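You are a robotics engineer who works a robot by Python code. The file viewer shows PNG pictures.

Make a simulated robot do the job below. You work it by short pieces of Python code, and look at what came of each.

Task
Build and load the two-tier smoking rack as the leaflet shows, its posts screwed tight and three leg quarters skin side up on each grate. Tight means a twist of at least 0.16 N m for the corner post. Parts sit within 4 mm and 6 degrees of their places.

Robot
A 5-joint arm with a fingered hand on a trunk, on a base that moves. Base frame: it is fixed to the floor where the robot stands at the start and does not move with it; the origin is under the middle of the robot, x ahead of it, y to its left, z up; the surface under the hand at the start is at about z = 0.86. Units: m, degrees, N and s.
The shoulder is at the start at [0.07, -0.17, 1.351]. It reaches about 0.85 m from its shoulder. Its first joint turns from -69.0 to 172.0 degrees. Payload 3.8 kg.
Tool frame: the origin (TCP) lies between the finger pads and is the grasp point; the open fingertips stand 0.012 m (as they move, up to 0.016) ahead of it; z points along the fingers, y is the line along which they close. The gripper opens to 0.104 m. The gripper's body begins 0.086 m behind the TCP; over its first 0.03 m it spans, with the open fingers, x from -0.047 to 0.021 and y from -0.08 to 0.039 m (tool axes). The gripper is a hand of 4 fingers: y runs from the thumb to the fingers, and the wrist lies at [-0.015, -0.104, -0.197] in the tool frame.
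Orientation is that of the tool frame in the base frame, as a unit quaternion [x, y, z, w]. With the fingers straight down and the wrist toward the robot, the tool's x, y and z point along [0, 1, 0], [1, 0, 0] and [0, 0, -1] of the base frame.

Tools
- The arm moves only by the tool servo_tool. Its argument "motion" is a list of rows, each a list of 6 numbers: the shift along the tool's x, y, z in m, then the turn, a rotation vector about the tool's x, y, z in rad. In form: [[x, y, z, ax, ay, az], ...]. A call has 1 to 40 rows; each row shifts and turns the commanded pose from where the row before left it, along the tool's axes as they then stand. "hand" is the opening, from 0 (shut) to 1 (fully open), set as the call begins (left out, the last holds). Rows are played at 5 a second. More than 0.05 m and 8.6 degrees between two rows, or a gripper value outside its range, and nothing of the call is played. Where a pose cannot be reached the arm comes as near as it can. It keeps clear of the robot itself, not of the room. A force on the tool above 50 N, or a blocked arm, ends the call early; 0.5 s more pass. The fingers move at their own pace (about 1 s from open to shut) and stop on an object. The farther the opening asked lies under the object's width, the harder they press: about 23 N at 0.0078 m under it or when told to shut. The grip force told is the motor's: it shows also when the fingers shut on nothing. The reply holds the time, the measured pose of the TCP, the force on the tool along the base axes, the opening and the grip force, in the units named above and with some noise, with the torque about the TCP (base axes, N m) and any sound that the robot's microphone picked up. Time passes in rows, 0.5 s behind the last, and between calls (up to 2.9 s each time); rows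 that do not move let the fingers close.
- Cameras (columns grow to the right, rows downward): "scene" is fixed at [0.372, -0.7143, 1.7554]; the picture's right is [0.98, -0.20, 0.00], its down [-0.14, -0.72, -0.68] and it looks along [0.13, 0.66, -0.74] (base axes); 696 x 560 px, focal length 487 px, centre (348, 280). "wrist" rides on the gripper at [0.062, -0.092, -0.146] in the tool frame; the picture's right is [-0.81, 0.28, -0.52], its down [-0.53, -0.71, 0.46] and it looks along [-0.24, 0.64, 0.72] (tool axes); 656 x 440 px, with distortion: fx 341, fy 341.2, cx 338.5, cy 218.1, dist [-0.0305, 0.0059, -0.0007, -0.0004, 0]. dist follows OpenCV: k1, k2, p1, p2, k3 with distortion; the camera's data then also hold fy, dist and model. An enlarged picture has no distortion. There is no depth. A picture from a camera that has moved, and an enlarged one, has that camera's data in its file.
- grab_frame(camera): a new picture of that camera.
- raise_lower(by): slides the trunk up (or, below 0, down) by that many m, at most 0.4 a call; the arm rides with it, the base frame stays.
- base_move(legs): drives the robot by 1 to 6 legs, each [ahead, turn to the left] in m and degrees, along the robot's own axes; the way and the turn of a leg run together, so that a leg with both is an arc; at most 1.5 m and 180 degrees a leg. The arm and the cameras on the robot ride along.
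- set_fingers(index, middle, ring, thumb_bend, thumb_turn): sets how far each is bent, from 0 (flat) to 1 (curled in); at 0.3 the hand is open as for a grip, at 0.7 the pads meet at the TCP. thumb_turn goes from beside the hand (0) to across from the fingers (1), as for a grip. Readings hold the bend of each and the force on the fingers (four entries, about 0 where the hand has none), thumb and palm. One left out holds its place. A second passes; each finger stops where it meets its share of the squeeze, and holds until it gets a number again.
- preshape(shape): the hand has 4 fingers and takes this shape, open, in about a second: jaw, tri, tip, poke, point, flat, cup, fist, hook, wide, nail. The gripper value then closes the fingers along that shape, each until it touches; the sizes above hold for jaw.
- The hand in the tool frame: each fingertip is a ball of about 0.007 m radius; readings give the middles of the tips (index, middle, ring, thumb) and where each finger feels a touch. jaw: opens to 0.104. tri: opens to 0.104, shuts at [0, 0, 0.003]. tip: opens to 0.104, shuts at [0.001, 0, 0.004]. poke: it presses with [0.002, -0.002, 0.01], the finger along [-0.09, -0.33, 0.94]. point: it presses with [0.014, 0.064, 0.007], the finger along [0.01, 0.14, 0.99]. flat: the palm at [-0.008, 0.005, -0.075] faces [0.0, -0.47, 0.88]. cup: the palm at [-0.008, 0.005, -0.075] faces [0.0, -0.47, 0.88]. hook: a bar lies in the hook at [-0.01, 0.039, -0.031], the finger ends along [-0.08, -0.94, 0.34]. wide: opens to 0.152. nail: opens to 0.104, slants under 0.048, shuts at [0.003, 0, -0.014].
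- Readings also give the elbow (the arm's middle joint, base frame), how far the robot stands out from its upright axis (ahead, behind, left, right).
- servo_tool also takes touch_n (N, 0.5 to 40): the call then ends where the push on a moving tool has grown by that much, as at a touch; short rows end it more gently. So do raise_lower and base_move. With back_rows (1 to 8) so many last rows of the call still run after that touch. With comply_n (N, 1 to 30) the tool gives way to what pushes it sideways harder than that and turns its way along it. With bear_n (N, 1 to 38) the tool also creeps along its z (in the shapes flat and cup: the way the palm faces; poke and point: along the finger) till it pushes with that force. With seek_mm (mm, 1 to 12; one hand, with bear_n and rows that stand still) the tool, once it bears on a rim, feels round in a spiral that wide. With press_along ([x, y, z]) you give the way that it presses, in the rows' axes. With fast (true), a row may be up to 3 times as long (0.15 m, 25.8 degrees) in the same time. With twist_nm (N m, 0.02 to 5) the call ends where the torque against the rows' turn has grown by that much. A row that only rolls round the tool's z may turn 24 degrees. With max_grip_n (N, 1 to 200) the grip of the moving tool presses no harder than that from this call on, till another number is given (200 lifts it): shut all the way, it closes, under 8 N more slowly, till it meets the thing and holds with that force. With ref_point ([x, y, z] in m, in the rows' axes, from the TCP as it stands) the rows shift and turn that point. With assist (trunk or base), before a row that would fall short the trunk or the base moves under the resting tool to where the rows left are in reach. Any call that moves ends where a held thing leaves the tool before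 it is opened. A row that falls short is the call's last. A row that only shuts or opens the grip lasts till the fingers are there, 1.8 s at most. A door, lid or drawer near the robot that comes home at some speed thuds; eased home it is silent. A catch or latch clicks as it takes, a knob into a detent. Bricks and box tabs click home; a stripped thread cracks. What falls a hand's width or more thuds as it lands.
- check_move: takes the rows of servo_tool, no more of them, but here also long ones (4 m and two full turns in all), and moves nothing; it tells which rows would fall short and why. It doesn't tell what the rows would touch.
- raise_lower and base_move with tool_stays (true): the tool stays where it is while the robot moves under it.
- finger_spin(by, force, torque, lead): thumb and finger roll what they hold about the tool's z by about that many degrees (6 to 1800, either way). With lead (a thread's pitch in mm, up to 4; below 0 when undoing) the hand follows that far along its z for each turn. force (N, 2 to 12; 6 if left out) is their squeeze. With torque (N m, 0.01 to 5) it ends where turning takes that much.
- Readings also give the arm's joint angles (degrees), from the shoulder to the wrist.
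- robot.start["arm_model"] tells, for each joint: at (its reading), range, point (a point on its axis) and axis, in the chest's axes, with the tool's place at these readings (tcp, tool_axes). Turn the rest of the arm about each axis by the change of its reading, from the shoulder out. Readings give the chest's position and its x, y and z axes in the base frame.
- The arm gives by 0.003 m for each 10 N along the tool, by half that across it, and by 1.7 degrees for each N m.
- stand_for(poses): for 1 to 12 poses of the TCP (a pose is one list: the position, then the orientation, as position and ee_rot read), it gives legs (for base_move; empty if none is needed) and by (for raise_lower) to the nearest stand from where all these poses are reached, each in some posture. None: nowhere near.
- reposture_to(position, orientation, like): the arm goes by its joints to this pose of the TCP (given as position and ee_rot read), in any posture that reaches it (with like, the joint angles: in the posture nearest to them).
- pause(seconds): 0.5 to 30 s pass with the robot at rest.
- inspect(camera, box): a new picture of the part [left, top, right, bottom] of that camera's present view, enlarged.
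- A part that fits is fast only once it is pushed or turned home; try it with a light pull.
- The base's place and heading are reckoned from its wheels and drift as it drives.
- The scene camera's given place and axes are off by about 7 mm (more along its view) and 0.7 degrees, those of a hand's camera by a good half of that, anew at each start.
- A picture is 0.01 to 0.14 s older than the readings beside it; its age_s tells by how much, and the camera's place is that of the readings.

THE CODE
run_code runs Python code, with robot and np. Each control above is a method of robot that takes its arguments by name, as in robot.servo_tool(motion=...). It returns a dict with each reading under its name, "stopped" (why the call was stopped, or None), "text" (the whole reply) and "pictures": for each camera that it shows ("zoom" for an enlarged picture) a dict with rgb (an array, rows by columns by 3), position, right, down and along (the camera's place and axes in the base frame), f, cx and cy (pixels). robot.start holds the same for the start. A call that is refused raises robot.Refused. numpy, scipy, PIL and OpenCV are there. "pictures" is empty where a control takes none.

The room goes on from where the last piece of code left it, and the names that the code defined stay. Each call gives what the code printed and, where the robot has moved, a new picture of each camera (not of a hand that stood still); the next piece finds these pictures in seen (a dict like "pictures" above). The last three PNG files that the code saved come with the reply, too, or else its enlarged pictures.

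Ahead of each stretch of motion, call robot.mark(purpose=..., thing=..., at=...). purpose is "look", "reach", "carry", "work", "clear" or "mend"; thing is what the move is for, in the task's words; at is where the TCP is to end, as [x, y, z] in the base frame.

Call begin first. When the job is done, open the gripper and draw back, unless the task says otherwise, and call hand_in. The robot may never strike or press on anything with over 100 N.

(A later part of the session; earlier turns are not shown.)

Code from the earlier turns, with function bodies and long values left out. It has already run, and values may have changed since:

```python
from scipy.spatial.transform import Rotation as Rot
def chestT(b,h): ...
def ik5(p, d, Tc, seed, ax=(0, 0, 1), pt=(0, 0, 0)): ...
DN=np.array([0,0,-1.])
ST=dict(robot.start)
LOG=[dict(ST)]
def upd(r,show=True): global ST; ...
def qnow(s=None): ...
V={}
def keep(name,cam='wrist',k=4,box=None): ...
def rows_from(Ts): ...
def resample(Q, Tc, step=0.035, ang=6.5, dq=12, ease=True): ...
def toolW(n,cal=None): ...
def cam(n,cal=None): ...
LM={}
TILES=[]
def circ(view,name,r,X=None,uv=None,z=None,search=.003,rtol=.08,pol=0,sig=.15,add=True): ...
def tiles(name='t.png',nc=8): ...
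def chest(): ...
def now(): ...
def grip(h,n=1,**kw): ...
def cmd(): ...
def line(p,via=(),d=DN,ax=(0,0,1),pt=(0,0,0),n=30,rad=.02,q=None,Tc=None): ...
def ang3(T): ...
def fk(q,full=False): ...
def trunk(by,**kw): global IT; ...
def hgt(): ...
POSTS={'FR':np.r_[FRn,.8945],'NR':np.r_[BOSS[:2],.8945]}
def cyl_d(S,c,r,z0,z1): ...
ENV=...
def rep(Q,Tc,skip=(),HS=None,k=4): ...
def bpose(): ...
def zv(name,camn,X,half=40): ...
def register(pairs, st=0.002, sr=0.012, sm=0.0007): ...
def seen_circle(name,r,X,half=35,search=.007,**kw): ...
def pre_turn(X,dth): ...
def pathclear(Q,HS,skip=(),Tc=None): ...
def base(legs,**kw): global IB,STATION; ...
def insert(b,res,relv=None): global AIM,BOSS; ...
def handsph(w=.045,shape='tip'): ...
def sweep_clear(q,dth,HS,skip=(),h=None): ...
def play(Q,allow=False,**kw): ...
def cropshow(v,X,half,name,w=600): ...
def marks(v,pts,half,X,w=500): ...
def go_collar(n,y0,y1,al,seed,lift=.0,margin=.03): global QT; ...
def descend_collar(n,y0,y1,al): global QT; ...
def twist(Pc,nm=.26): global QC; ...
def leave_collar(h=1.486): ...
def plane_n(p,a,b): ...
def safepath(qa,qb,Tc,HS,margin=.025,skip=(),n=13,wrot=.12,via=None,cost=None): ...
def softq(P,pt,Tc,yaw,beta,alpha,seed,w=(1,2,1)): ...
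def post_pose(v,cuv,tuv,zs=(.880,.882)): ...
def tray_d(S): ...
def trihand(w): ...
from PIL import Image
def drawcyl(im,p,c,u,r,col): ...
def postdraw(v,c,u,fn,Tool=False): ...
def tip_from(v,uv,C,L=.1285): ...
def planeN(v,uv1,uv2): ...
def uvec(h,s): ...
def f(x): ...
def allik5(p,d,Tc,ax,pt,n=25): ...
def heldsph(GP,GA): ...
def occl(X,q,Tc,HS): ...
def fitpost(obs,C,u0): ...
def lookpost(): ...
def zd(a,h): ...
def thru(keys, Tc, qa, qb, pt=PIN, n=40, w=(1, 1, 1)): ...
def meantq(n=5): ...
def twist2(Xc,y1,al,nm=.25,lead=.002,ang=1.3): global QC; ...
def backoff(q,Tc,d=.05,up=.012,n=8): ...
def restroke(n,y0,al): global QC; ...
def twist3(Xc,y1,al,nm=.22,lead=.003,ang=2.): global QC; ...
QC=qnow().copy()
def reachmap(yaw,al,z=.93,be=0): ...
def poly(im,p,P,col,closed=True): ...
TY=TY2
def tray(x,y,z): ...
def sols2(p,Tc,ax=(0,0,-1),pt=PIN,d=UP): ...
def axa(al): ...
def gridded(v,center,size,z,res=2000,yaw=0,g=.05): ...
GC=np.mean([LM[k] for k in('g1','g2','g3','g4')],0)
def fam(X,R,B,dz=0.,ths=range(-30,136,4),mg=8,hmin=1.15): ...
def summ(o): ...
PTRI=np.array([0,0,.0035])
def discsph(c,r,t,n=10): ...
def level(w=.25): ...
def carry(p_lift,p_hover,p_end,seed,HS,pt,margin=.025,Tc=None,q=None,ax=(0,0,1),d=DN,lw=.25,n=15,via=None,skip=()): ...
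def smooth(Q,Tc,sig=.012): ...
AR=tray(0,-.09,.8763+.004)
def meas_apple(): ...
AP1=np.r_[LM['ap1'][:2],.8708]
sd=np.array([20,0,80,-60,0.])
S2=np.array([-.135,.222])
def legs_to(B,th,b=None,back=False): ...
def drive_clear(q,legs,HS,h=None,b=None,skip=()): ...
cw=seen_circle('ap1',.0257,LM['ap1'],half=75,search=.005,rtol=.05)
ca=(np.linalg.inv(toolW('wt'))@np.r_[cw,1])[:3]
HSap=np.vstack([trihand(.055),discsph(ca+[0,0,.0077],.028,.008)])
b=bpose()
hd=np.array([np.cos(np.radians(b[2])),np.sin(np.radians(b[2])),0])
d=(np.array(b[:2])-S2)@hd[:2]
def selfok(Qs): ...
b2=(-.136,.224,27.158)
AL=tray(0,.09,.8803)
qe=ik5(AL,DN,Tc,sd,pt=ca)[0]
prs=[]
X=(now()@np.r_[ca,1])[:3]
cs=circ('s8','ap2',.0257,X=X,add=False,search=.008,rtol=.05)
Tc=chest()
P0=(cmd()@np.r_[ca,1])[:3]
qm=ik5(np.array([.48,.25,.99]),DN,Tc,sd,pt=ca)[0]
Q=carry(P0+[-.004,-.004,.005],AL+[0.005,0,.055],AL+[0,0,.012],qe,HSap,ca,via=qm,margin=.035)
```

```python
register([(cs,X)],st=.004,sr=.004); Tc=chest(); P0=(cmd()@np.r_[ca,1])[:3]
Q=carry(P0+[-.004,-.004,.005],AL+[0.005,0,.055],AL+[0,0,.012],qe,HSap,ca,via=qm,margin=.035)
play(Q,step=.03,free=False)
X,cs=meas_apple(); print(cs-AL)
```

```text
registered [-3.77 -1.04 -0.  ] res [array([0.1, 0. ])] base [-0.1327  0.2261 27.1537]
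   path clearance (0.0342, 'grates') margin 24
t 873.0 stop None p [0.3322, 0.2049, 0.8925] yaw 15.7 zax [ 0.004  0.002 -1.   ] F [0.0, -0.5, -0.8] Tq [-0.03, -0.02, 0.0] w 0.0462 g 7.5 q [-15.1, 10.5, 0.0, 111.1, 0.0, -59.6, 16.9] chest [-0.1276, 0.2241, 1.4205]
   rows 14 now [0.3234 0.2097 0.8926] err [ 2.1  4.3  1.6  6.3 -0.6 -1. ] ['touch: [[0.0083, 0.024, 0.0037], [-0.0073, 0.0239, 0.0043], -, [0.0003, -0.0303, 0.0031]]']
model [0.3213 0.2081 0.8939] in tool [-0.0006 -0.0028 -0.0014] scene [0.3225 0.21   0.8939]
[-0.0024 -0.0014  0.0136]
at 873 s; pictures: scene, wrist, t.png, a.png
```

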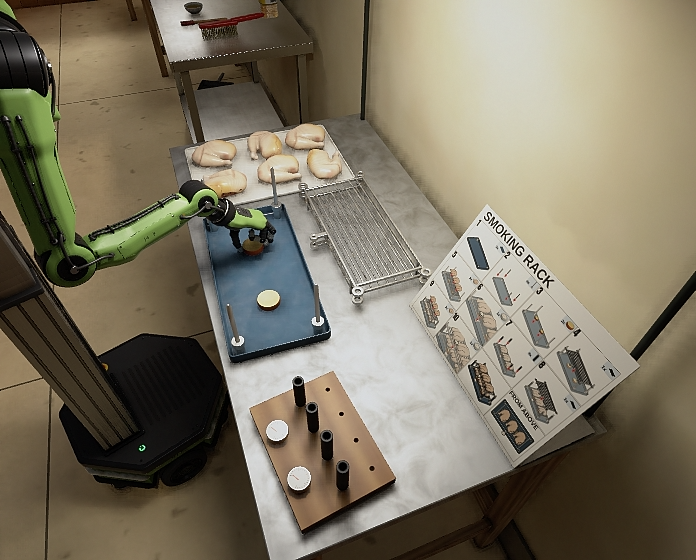

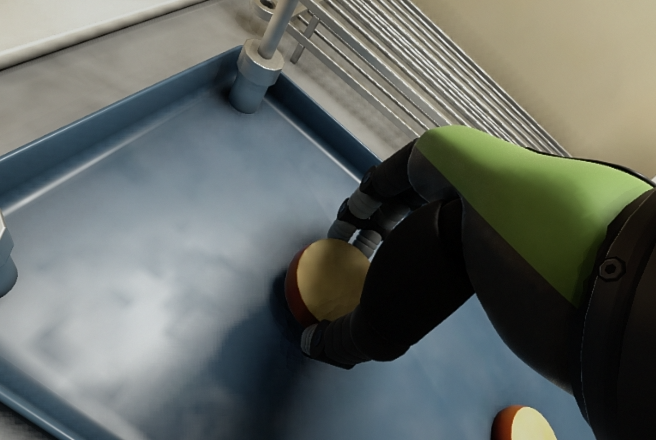

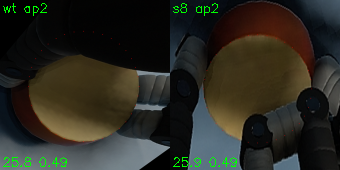

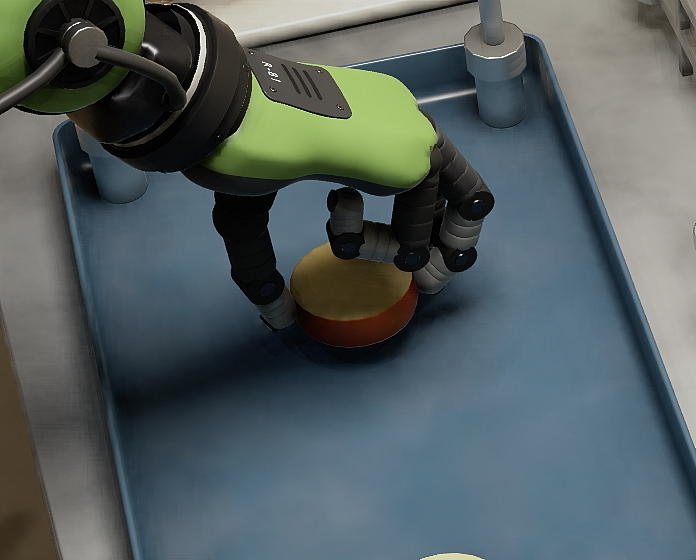

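```python
aim=AL+[.0003,-.0003,-.003]
r=play(line(aim,via=[aim+[0,0,.008]],pt=ca,rad=.002),step=.004,ease=False,touch_n=2.5,free=False)
X,cs=meas_apple(); print(cs-AL)
prs=[]
for n in('FL',):
    Xn=np.r_[POSTS[n][:2],.9085]; c=seen_circle('held',.0133,Xn); print(n,c-Xn); prs.append((Xn,c))
tiles()
```

```text
t 874.7 stop stopped in row 5: the force on the tool changed by as much as was asked; the commanded pose now lies on the row's line, as far along as the tool got p [0.3358, 0.2084, 0.8787] yaw 15.7 zax [ 0.004  0.005 -1.   ] F [0.3, -0.2, 0.0] Tq [-0.02, -0.04, -0.01] w 0.0462 g 8.2 q [-14.1, 9.9, 0.0, 107.7, 0.0, -57.2, 16.4] chest [-0.1277, 0.2241, 1.4204]
   rows 5 now [0.3278 0.213  0.8795] err [-0.2 -0.6  3.4  4.9 -4.6 -5.7] ['touch: [[0.007, 0.0235, 0.0039], [-0.0075, 0.0243, 0.0045], -, [0.0, -0.0298, 0.0026]]', "stopped in row 5: the force on the tool changed by as much as was asked; the commanded pose now lies on the row's line, as far along as the tool got"]
model [0.3257 0.2114 0.8807] in tool [-0.0011 -0.0029 -0.0014] scene [0.327  0.2118 0.8807]
[0.0021 0.0005 0.0004]
FL [-0.0022 -0.0007  0.    ]
at 875 s; pictures: scene, wrist, a.png, t.png
```

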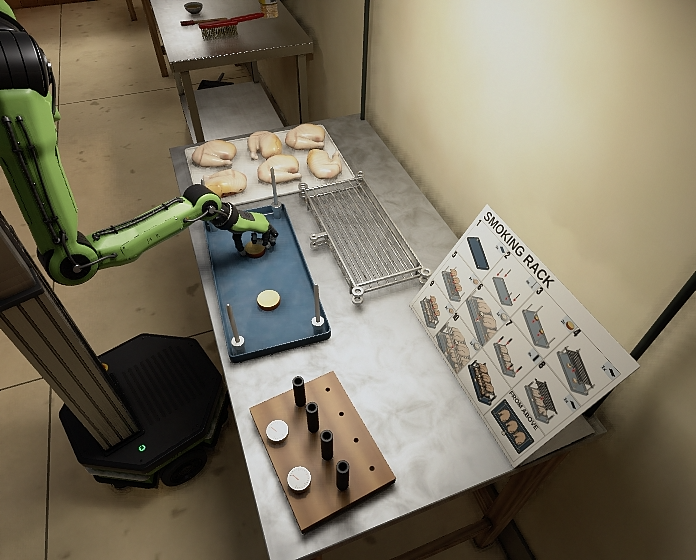

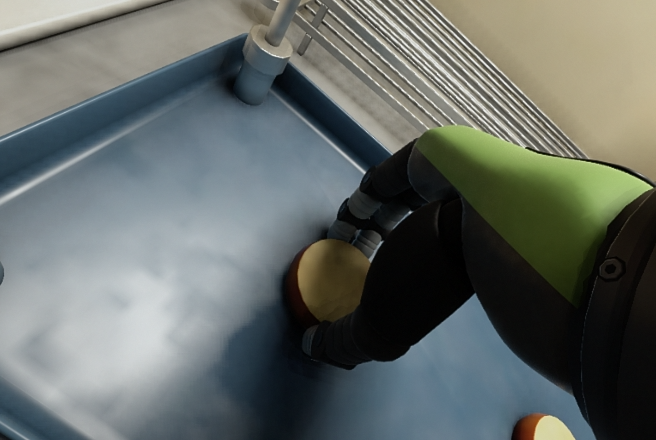

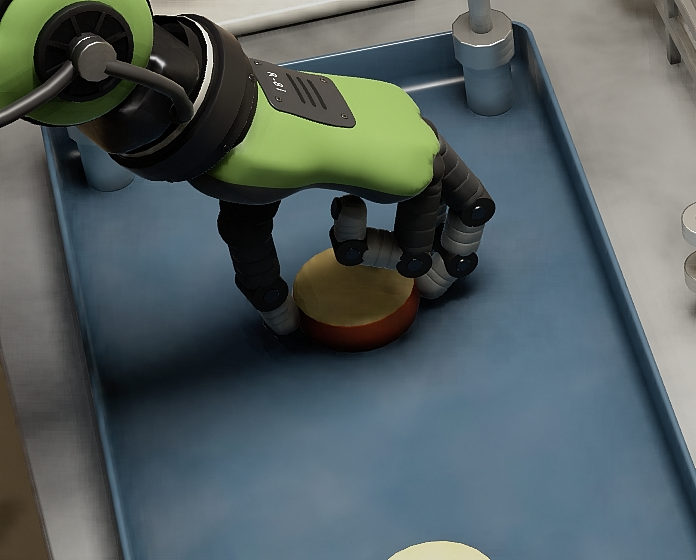

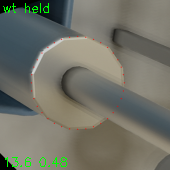

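```python
register(prs+[(cs,X)]); QC=qnow().copy()
P0=(cmd()@np.r_[ca,1])[:3]
play(line(P0+[-.0023,-.0005,.0002],pt=ca,n=4),step=.002,ease=False,hold=1,free=False)
X,cs=meas_apple(); print(cs-AL)
```

```text
registered [ 1.64  0.86 -0.04] res [array([-0.5, -0.2]), array([0.3, 0.1])] base [-0.1351  0.2247 27.1088]
t 875.3 stop None p [0.3346, 0.2072, 0.8782] yaw 16.5 zax [ 0.    -0.003 -1.   ] F [0.3, -0.1, 0.8] Tq [0.01, -0.02, 0.03] w 0.0462 g 8.0 q [-14.2, 9.8, 0.0, 107.9, 0.0, -57.5, 15.7] chest [-0.1279, 0.2241, 1.4204]
   rows 3 now [0.3278 0.2133 0.8795] err [-0.  -0.8 -0.1  1.3  1.8  2.9] ['touch: [[0.0075, 0.0226, 0.0043], [-0.0071, 0.0241, 0.004], -, [0.0, -0.0297, 0.0023]]']
model [0.3257 0.2117 0.8808] in tool [-0.0009 -0.0029 -0.0015] scene [0.3251 0.2113 0.8808]
[ 0.0002 -0.0001  0.0005]
at 875 s; pictures: scene, wrist, t.png, a.png
```

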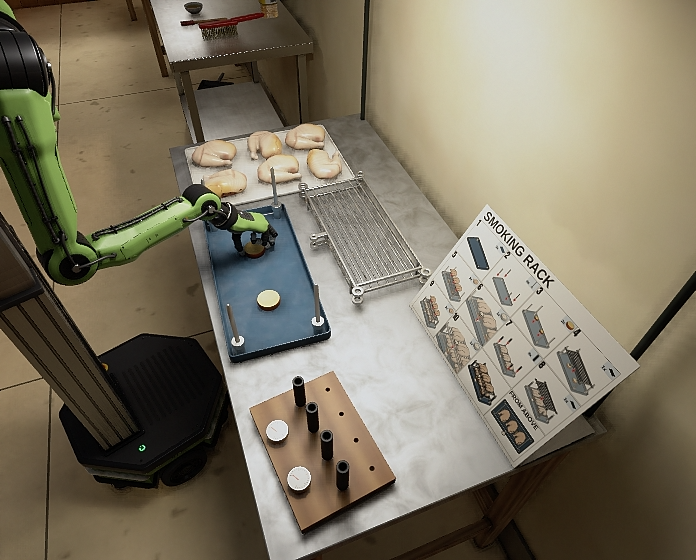

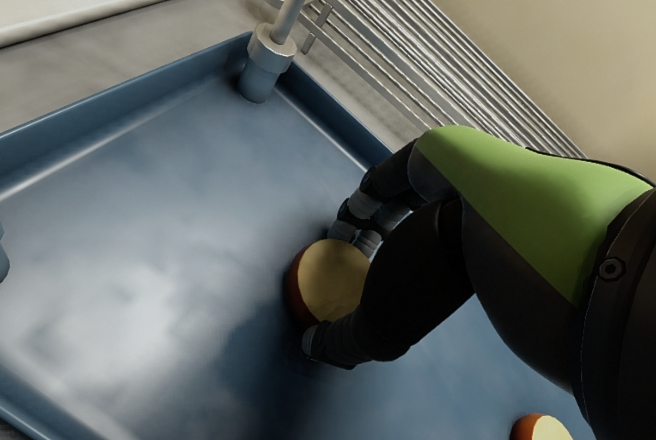

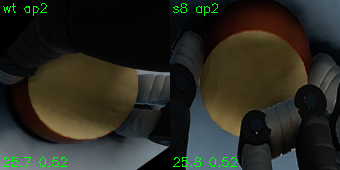

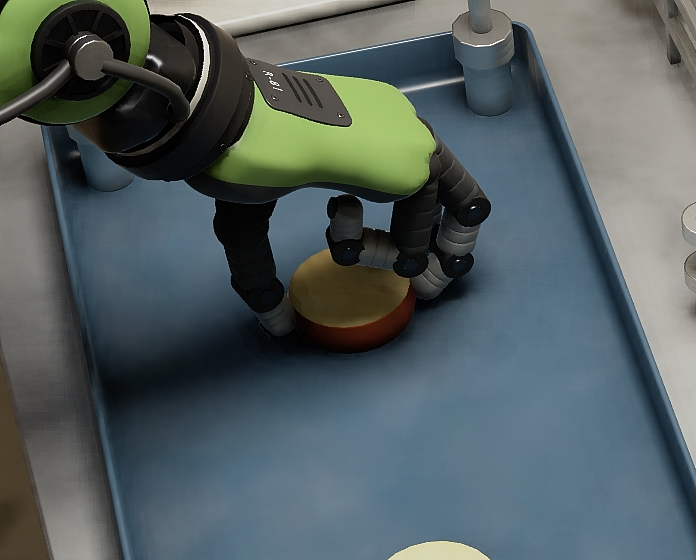

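```python
ENV['ap1']=lambda S:cyl_d(S,tray(0,.09,0),.029,.86,.881)
GY=np.degrees(np.arctan2(*((LM['g1']+LM['g2']-LM['g3']-LM['g4'])[[1,0]])))-90; print(GY)
from scipy.optimize import brentq
def heading_for(X,yaw,h,B,lo,hi,pt=(0,0,0),seed=sd):
    def f(th): Tc=chestT((B[0],B[1],th),h); return ang3(Tc@fk(ik5(X,DN,Tc,seed,pt=pt)[0]))[0]-yaw
    th=brentq(f,lo,hi); Tc=chestT((B[0],B[1],th),h); return th,ik5(X,DN,Tc,seed,pt=pt)[0],f(th+1)
b=bpose(); hG=1.32; XG=np.r_[GC[:2],.909]
thG,qG,sens=heading_for(XG,GY,hG,b,5,18); print(thG,qG,sens)
print(heading_for(tray(0,0,.911),TY,hG,b,-5,18))
HSg2=trihand(.098); Tc=chest()
Qa=line(cmd()[:3,3]+[0.005,0,.05],n=8); Qb=safepath(Qa[-1],qG,Tc,HSg2,margin=.03); Q=smooth(np.vstack([Qa,Qb[1:]]),Tc,.02); rep(Q,Tc,HS=HSg2,k=7); print(sweep_clear(qG,thG-b[2],HSg2))
```

```text
9.661026337352354
12.45991216192752 [ 43.7435   1.696   54.3613 -61.1452   2.037 ] -0.7191845617480066
(5.719276789633669, array([ -0.0712,  -0.8387, 122.6283, -85.5753,  -1.391 ]), np.float64(-0.7324783884428916))
   path clearance (0.0291, 'pFL') margin 25
   [-14.  10. 108. -58.  16.] [0.327 0.213 0.88 ] [16.7  0.  -0. ] 33 (0.0037, 'tray')
   [-13.  11. 114. -65.  17.] [0.333 0.215 0.914] [15.5  0.1  0. ] 30 (0.0266, 'ap1')
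   [ -9.  10. 114. -69.  17.] [0.351 0.226 0.933] [15.3  0.4  0.1] 30 (0.0386, 'tray')
   [ -3.   9. 110. -70.  14.] [0.381 0.248 0.943] [16.1  1.   0.2] 32 (0.0445, 'tray')
   [  3.   7. 105. -71.  12.] [0.41  0.268 0.951] [17.1  1.4  0.2] 30 (0.0314, 'grates')
   [  9.   6. 100. -71.  10.] [0.439 0.289 0.959] [18.1  1.4  0.3] 29 (0.0328, 'grates')
   [ 16.   5.  92. -70.   8.] [0.471 0.311 0.968] [19.3  1.1  0.3] 28 (0.0293, 'pFL')
   [ 22.   4.  85. -70.   6.] [0.499 0.332 0.977] [20.5  0.7  0.2] 27 (0.0305, 'pFL')
   [ 30.   3.  75. -68.   5.] [0.53  0.355 0.987] [21.8  0.3  0.2] 26 (0.0497, 'pFL')
   [ 37.   2.  65. -65.   3.] [0.558 0.376 0.998] [23.1  0.1  0.1] 25 (0.0695, 'grates')
(0.0813, 'grates')
at 875 s; pictures: none, as the robot has not moved
```

```python
robot.mark(purpose='clear',thing='apple slice',at=[.333,.215,.93])
grip(.64,1); Q[0]=QC
robot.mark(purpose='reach',thing='grate',at=XG.tolist())
play(Q,hand=.92)
base([[0,(thG-bpose()[2])/1.019]]); TILES.clear()
for n,X in(('ap1',AL),('ap2',AR)):
    zv('s8','scene',X); cs=circ('s8','ap2',.0257,X=X,add=False,search=.006,rtol=.05); print(n,cs-X)
tiles(); zv('s11','scene',now()[:3,3]+[0,0,.02]); Image.fromarray(V['s11']['rgb']).save('a.png'); print(ST['fingertips'])
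```

```text
t 876.7 stop None p [0.3346, 0.2073, 0.878] yaw 16.4 zax [-0.001 -0.002 -1.   ] F [-0.9, -0.4, -0.7] Tq [0.01, -0.02, -0.02] w 0.0691 g 0.0 q [-14.2, 9.8, 0.0, 107.9, 0.0, -57.5, 15.7] chest [-0.1278, 0.2241, 1.4204]
    [0.0, 0.0, 0.0, 0.0, 0.0, 0.0] [[0.0093, 0.0403, 0.0037], [-0.0085, 0.0403, 0.0041], [-0.025, -0.0073, -0.0559], [-0.0002, -0.0422, 0.0031]] ['mean force: [0.0, -0.13, 0.15]']
t 879.6 stop None p [0.5915, 0.3864, 1.0043] yaw 24.3 zax [-0.003 -0.008 -1.   ] F [0.3, 0.1, 0.2] Tq [0.01, 0.04, 0.0] w 0.0964 g 0.1 q [44.1, 1.6, 0.0, 53.1, 0.0, -60.5, 1.4] chest [-0.1279, 0.2241, 1.4204]
   rows 12 now [0.5818 0.3961 1.0058] err [-0.8 -0.5 -3.4 -4.6  5.5  9.8] []
t 881.0 stop None p [0.6085, 0.2071, 1.0051] yaw 9.8 zax [-0.003 -0.    -1.   ] F [0.2, 0.5, 0.2] Tq [0.01, 0.0, 0.0] w 0.0964 g 0.1 q [44.0, 1.6, 0.0, 53.2, 0.0, -60.4, 1.9] chest [-0.1289, 0.2251, 1.4185]
   base [-0.1363  0.2257 12.6572] []
ap1 [-0.0002  0.0009  0.    ]
ap2 [-0.0002  0.0003  0.    ]
[[0.0096, 0.0552, 0.0045], [-0.0093, 0.0552, 0.0039], [-0.025, -0.0073, -0.0559], [-0.0004, -0.0558, 0.0032]]
at 881 s; pictures: scene, wrist, t.png, a.png
```

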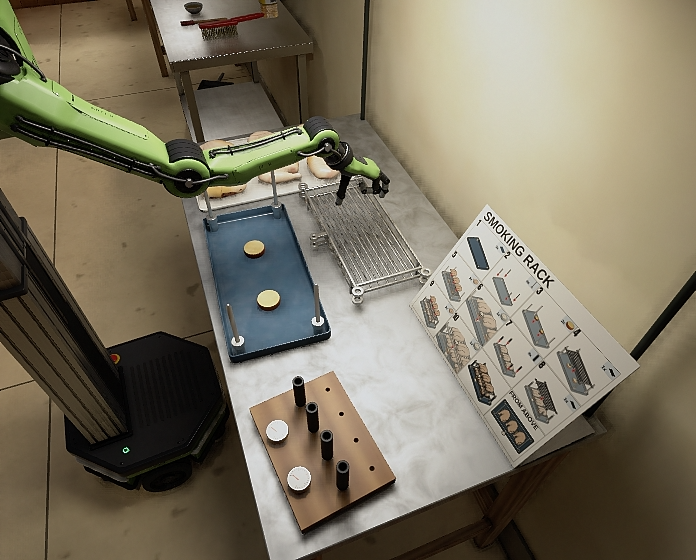

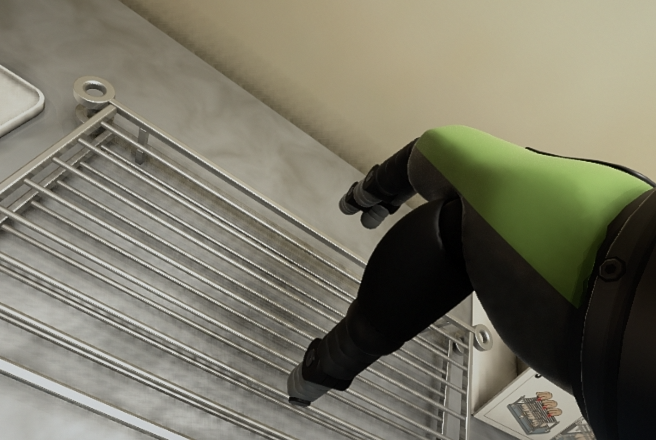

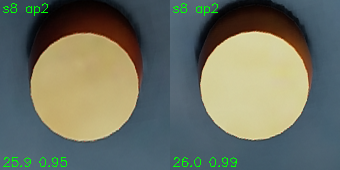

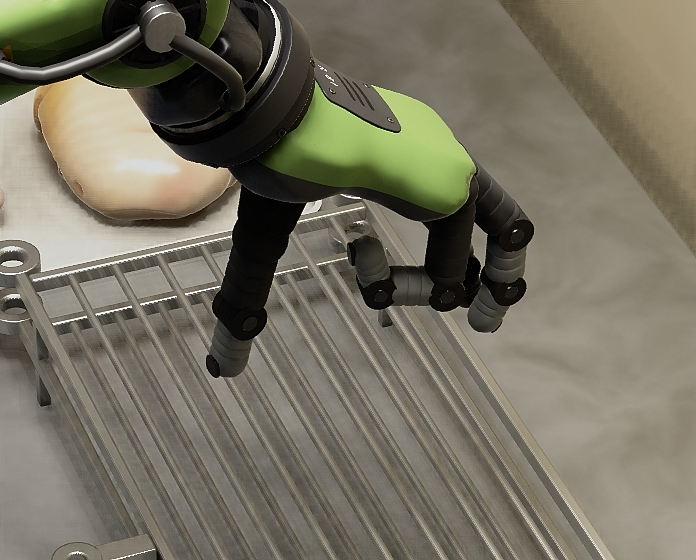

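```python
print(ST['bend']); print(sorted(set((L['width'],tuple(L['bend']),L['fingertips'][0][1],L['fingertips'][3][1]) for L in LOG if L['shape']=='tri' and L['grasp_force']<1))[::3])
r=upd(robot.set_fingers(index=.2,middle=.2,thumb_bend=.46)); print(r['text'])
zv('s11','scene',now()[:3,3]+[0,0,.02]); Image.fromarray(V['s11']['rgb']).resize((1392,1120),Image.BICUBIC).save('a.png')
```

```text
[0.32, 0.33, 0.95, 0.33, 0.97]
[(0.019, (0.62, 0.62, 0.95, 0.63, 1.0), 0.0166, -0.0171), (0.0334, (0.55, 0.57, 0.95, 0.59, 1.0), 0.0246, -0.0238), (0.0706, (0.44, 0.44, 0.96, 0.42, 0.99), 0.0411, -0.0418), (0.0951, (0.31, 0.35, 0.95, 0.34, 0.97), 0.0564, -0.0591)]
t 882.3 stop None p [0.6095, 0.2073, 1.0046] yaw 9.8 zax [-0.004  0.001 -1.   ] F [0.3, 0.6, 0.6] Tq [0.01, -0.05, 0.02] w 0.08 g 0.1 q [44.0, 1.6, 0.0, 53.2, 0.0, -60.4, 1.9] chest [-0.1273, 0.2238, 1.4207]
clock: 882.3
position: [0.6095, 0.2073, 1.0046]
ee_rot: [0.644, 0.765, -0.001, -0.002]
force: [0.3, 0.6, 0.6]
mean force: [-0.05, -0.03, 0.05]
wrist_torque: [0.01, -0.05, 0.02]
width: 0.08
grasp_force: 0.1
shape: fingers
bend: [0.33, 0.23, 0.95, 0.55, 0.97]
finger forces: [0.1, 0.0, 0.1, 0.1, 0.0, 0.0]
fingertips: [[0.0074, 0.0541, 0.0045], [-0.0105, 0.0708, 0.0005], [-0.025, -0.0073, -0.0559], [0.0033, -0.0408, 0.0026]]
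joint angles: [44.0, 1.6, 0.0, 53.2, 0.0, -60.4, 1.9]
elbow: [0.2307, 0.1176, 1.1969]
trunk travel left (down, up): [-0.872, 0.068]
robot x, y, heading: [-0.1299, 0.2261, 12.5]
stands out: [0.8, 0.272, 0.309, 0.309]
chest position: [-0.1273, 0.2238, 1.4207]
chest axes: [[0.9767, 0.2144, 0.0], [-0.2144, 0.9767, 0.0002], [0.0001, -0.0002, 1.0]]
at 882 s; pictures: scene, wrist, a.png
```

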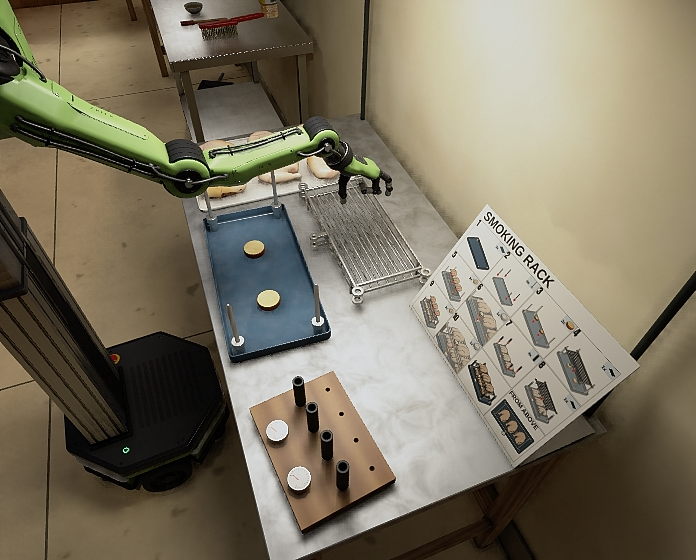

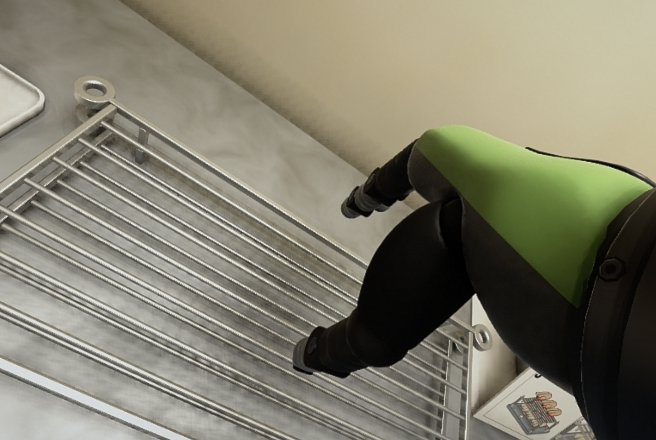

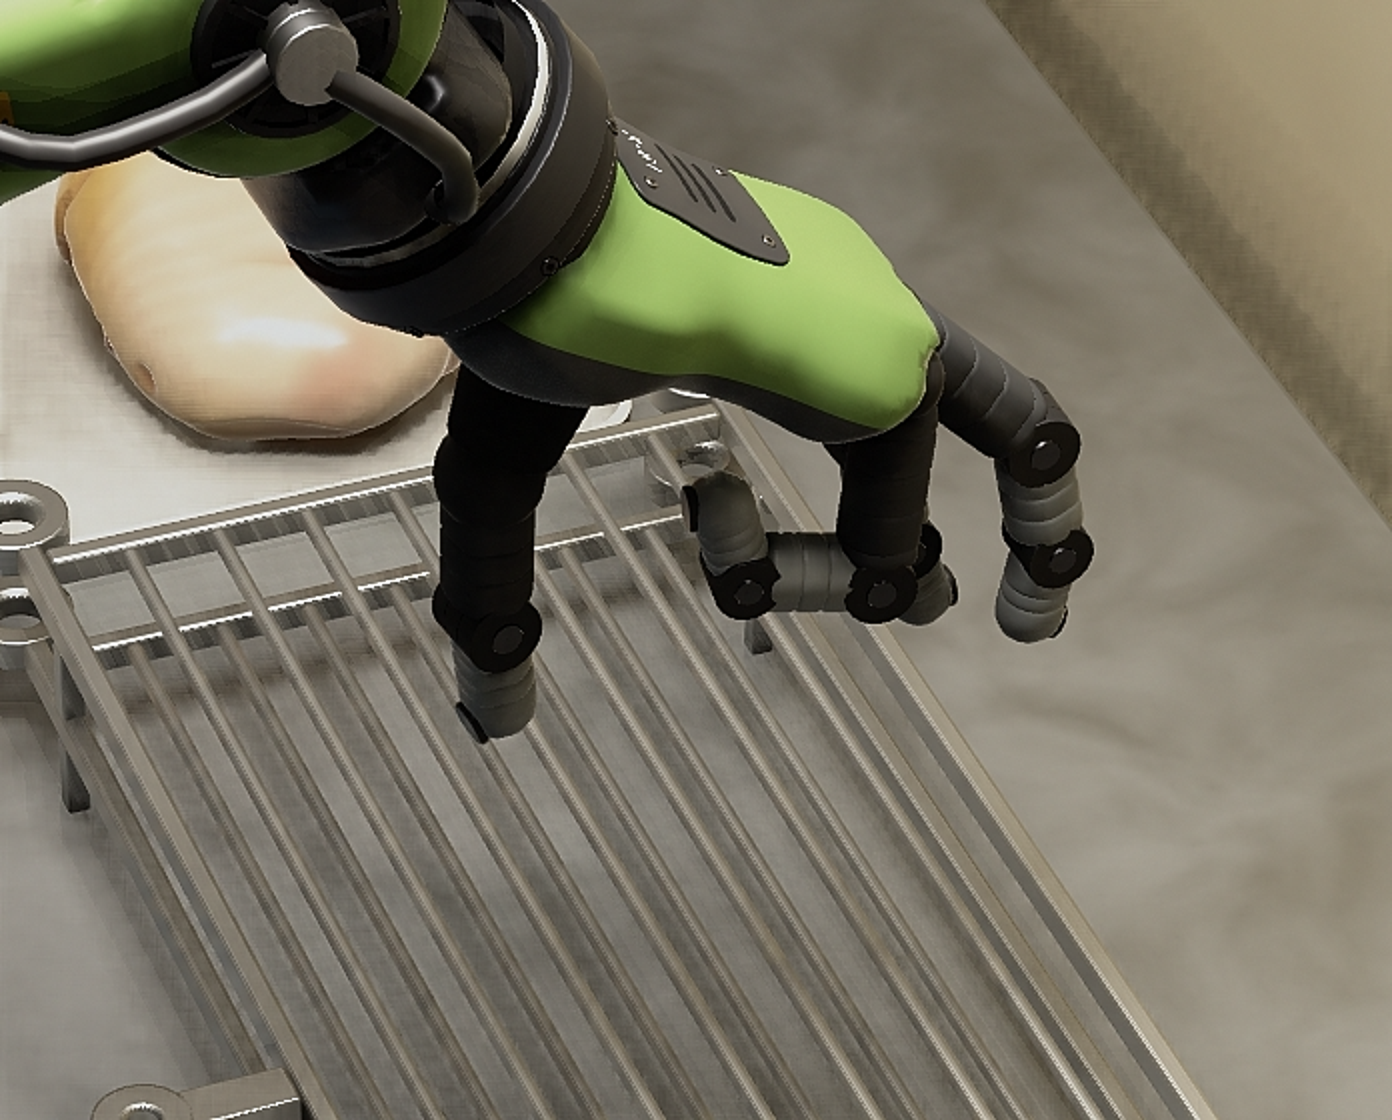

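```python
r=upd(robot.pause(seconds=.5)); print(r['bend'],r['fingertips'],r['finger forces'],r['shape'])
zv('wt','wrist',(now()@[0,.06,-.01,1])[:3],50); Image.fromarray(np.clip((V['wt']['rgb']/255.)**.5*255,0,255).astype(np.uint8)).save('a.png')
```

```text
t 882.8 stop None p [0.6095, 0.2072, 1.0047] yaw 9.8 zax [-0.004  0.001 -1.   ] F [-0.2, -0.7, 0.4] Tq [0.01, 0.01, -0.02] w 0.0799 g 0.1 q [44.0, 1.6, 0.0, 53.2, 0.0, -60.4, 1.9] chest [-0.1273, 0.2238, 1.4207]
[0.33, 0.21, 0.95, 0.57, 0.97] [[0.0074, 0.0541, 0.0045], [-0.0107, 0.0739, 0.0013], [-0.025, -0.0073, -0.0559], [0.0033, -0.0408, 0.0026]] [0.0, 0.0, 0.1, 0.0, 0.0, 0.1] fingers
at 883 s; pictures: scene, wrist, a.png
```

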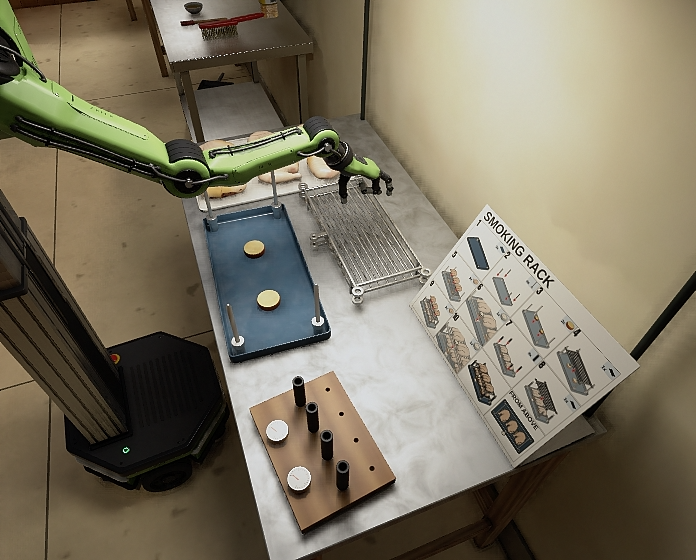

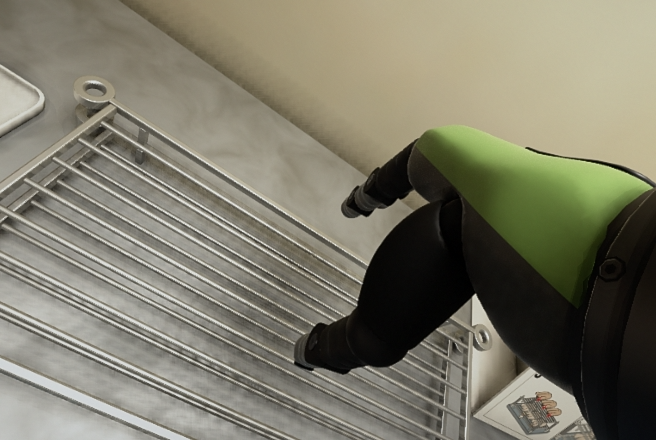

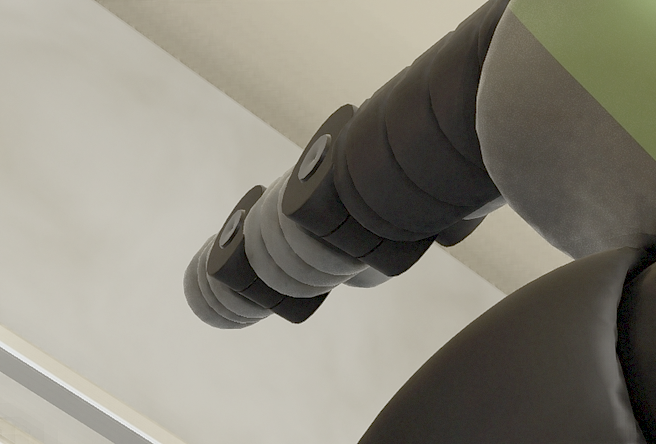

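```python
r=upd(robot.set_fingers(index=.12)); print(r['bend'],r['fingertips'],r['finger forces'],r['shape'])
zv('s11','scene',now()[:3,3]+[0,0,.02]); Image.fromarray(V['s11']['rgb']).resize((1392,1120),Image.BICUBIC).save('a.png')
```

```text
t 884.1 stop None p [0.6095, 0.2074, 1.0047] yaw 9.8 zax [-0.004  0.001 -1.   ] F [0.4, 0.8, 0.0] Tq [0.0, 0.02, -0.02] w 0.0749 g 0.0 q [44.0, 1.6, 0.0, 53.2, 0.0, -60.4, 1.9] chest [-0.1272, 0.2238, 1.4207]
[0.35, 0.2, 0.95, 0.57, 0.97] [[0.0063, 0.0488, 0.0064], [-0.0116, 0.0763, 0.0004], [-0.025, -0.0073, -0.0559], [0.0033, -0.0408, 0.0026]] [0.1, 0.1, 0.0, 0.1, 0.0, 0.0] fingers
at 884 s; pictures: scene, wrist, a.png
```

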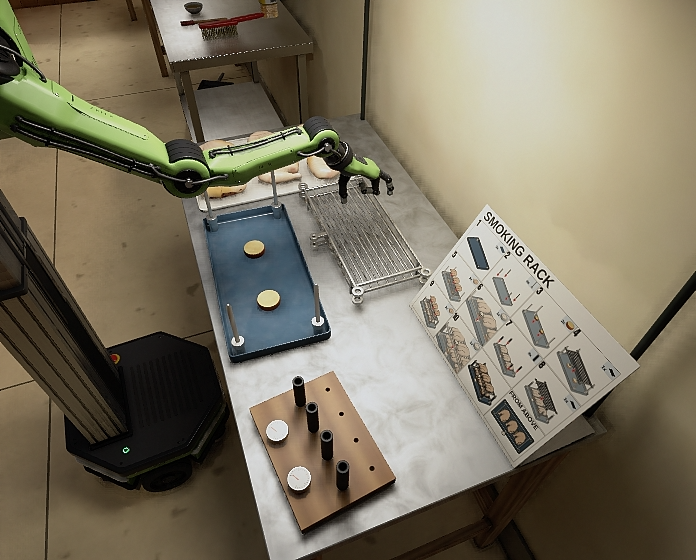

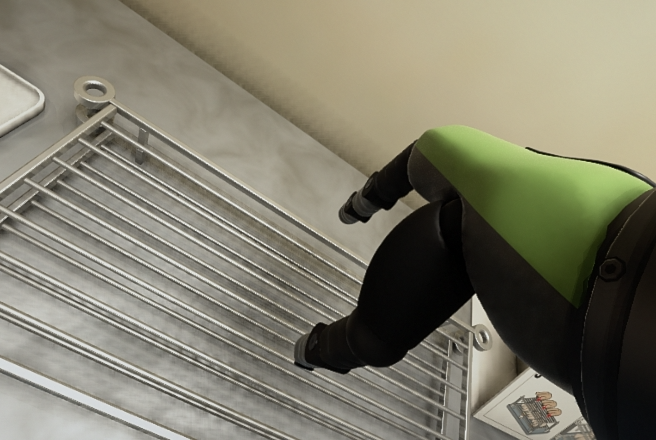

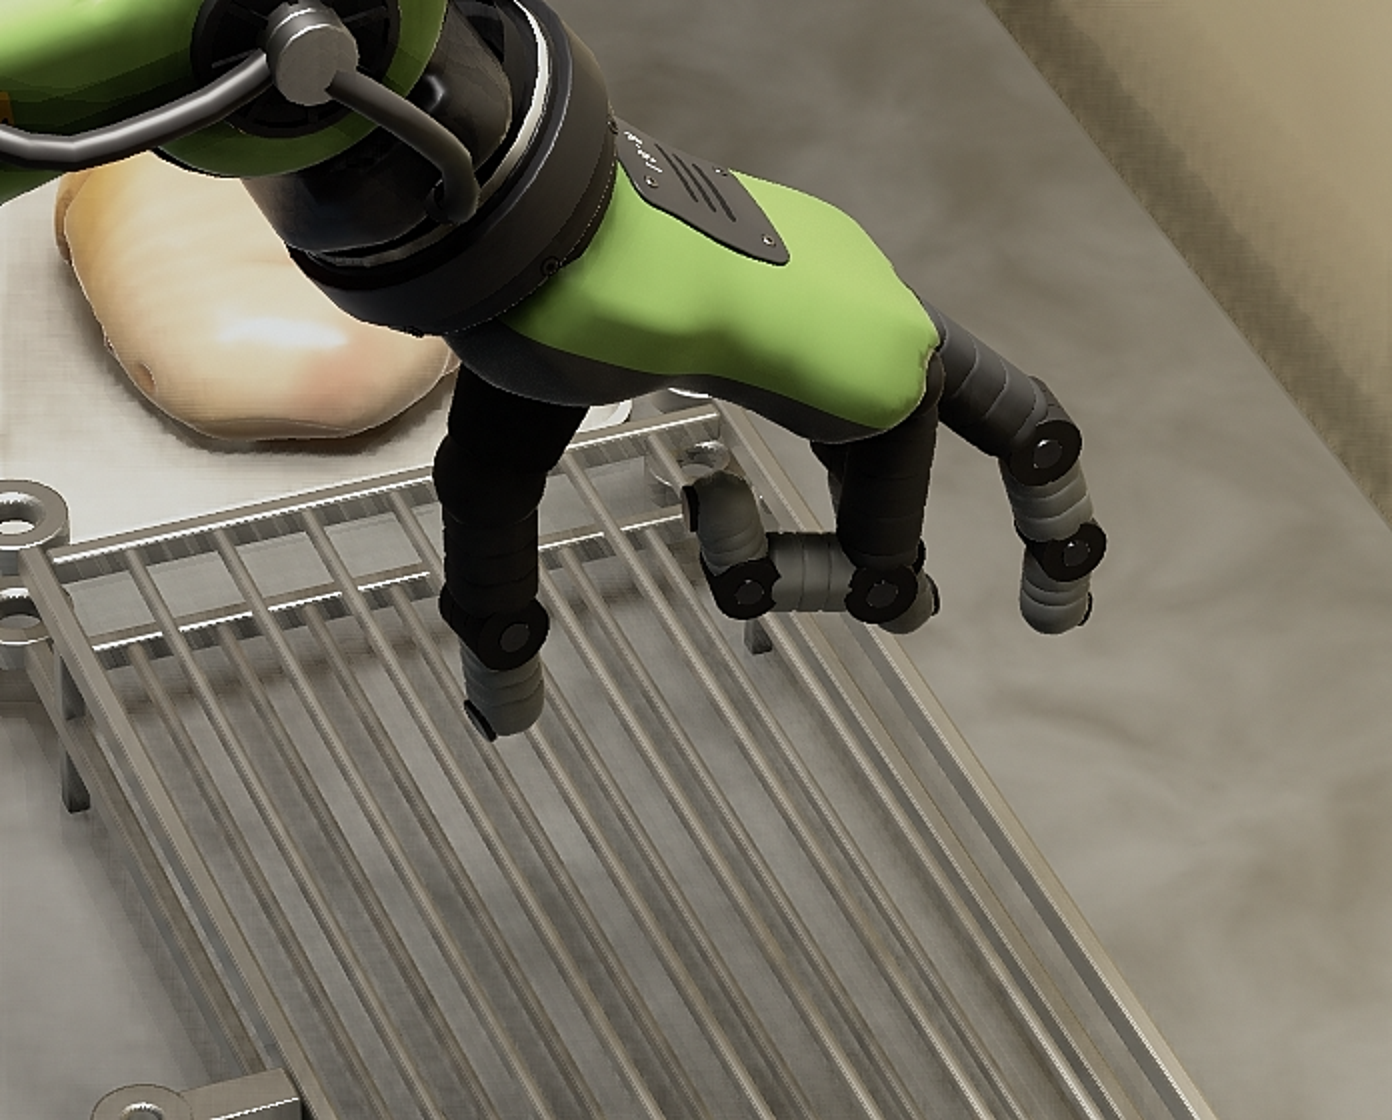

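```python
r=upd(robot.preshape(shape='wide')); print(r['bend'],r['fingertips'])
r=grip(.80,1,max_grip_n=200)
r=upd(robot.set_fingers(thumb_bend=.47)); print(r['bend'],r['fingertips'],r['finger forces'],r['shape'])
zv('s11','scene',now()[:3,3]+[0,0,.02]); Image.fromarray(V['s11']['rgb']).resize((1392,1120),Image.BICUBIC).save('a.png')
```

```text
t 885.0 stop None p [0.6095, 0.2074, 1.0046] yaw 9.8 zax [-0.004  0.001 -1.   ] F [0.1, -0.5, 0.1] Tq [0.01, -0.03, 0.02] w 0.1491 g 0.0 q [44.0, 1.6, 0.0, 53.2, 0.0, -60.4, 1.9] chest [-0.1272, 0.2238, 1.4207]
[0.16, 0.16, 0.2, 0.0, 1.0] [[0.0067, 0.0812, -0.012], [-0.0116, 0.0828, -0.0123], [-0.0292, 0.075, -0.0118], [-0.0006, -0.0818, -0.013]]
t 886.7 stop None p [0.6095, 0.2073, 1.0047] yaw 9.8 zax [-0.004  0.001 -1.   ] F [0.0, 0.1, -0.9] Tq [0.03, -0.01, 0.01] w 0.1214 g 0.0 q [44.0, 1.6, 0.0, 53.2, 0.0, -60.4, 1.9] chest [-0.1272, 0.2238, 1.4207]
    [0.0, 0.0, 0.0, 0.0, 0.1, 0.1] [[0.0064, 0.0666, -0.0023], [-0.0107, 0.0678, -0.0013], [-0.0284, 0.0688, -0.0057], [0.0003, -0.0667, -0.0028]] ['mean force: [0.16, 0.0, -0.1]']
t 888.0 stop None p [0.6095, 0.2073, 1.0047] yaw 9.8 zax [-0.004  0.001 -1.   ] F [0.4, 0.5, 0.2] Tq [-0.01, 0.03, -0.02] w 0.1021 g 0.1 q [44.0, 1.6, 0.0, 53.2, 0.0, -60.4, 1.9] chest [-0.1272, 0.2238, 1.4207]
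[0.25, 0.25, 0.24, 0.33, 0.97] [[0.0066, 0.0682, -0.0017], [-0.0107, 0.0678, -0.0013], [-0.0284, 0.0688, -0.0057], [0.0018, -0.0492, 0.0031]] [0.0, 0.0, 0.0, 0.1, 0.0, 0.1] fingers
at 888 s; pictures: scene, wrist, a.png
```

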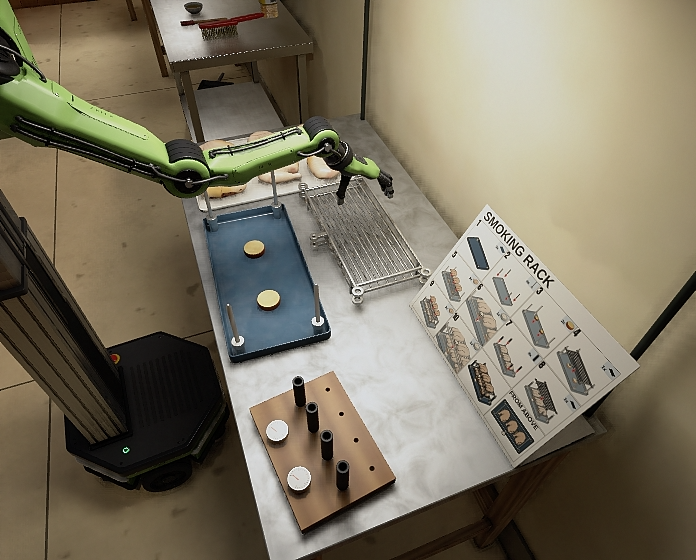

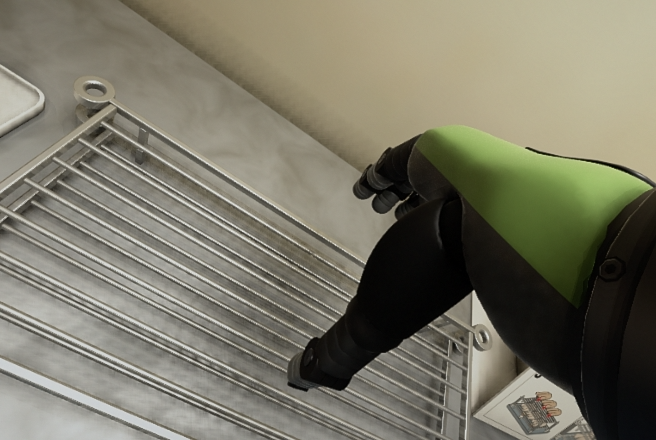

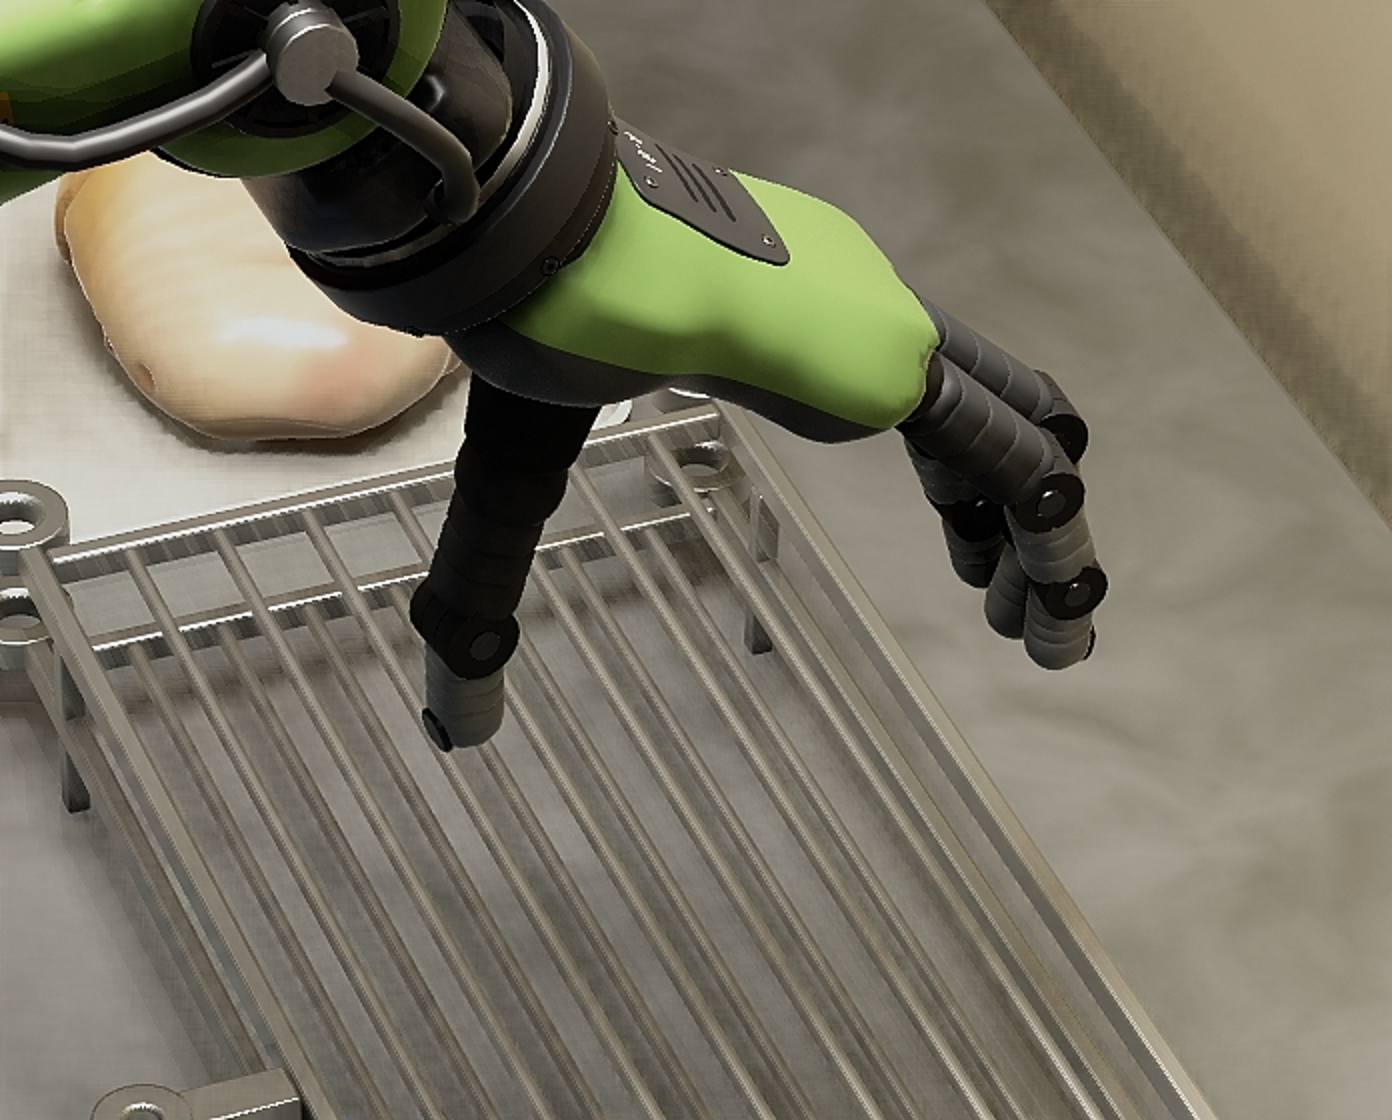

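```python
r=upd(robot.set_fingers(thumb_bend=.45)); print(r['bend'],r['fingertips'])
TILES.clear(); prs=[]
for n in('g2','g3'):
    c=seen_circle(n,.0129,LM[n],half=37,search=.007,rtol=.06); print(n,c-LM[n]); prs.append((LM[n],c))
tiles()
def gr(x,y,z,G=None):
    G=(GC[0],GC[1],GY) if G is None else G
    return np.r_[np.array(G[:2])+Rot.from_euler('z',G[2],degrees=True).apply([x,y,0])[:2],z]
keep('wa','wrist',3,[0,60,400,440]); p=cam('wa'); im=p['rgb'].copy()
for x in np.arange(-3,4)*.022: poly(im,p,[gr(x,y,.9122) for y in(-.19,.19)],(255,0,0),False)
for x in(-.088,.088): poly(im,p,[gr(x,y,.9152) for y in(-.19,.19)],(0,255,0),False)
Image.fromarray(im).save('a.png')
```

```text
t 889.2 stop None p [0.6095, 0.2073, 1.0046] yaw 9.8 zax [-0.004  0.001 -1.   ] F [-0.6, 0.0, 0.0] Tq [0.03, 0.0, -0.03] w 0.0935 g 0.1 q [44.0, 1.6, 0.0, 53.2, 0.0, -60.4, 1.9] chest [-0.1272, 0.2238, 1.4207]
[0.25, 0.25, 0.24, 0.38, 0.97] [[0.0066, 0.0682, -0.0017], [-0.0107, 0.0678, -0.0013], [-0.0284, 0.0688, -0.0057], [0.0028, -0.0408, 0.0042]]
g2 [ 0.0004 -0.0021  0.    ]
g3 [ 0.0005 -0.0013  0.    ]
at 889 s; pictures: scene, wrist, t.png, a.png
```

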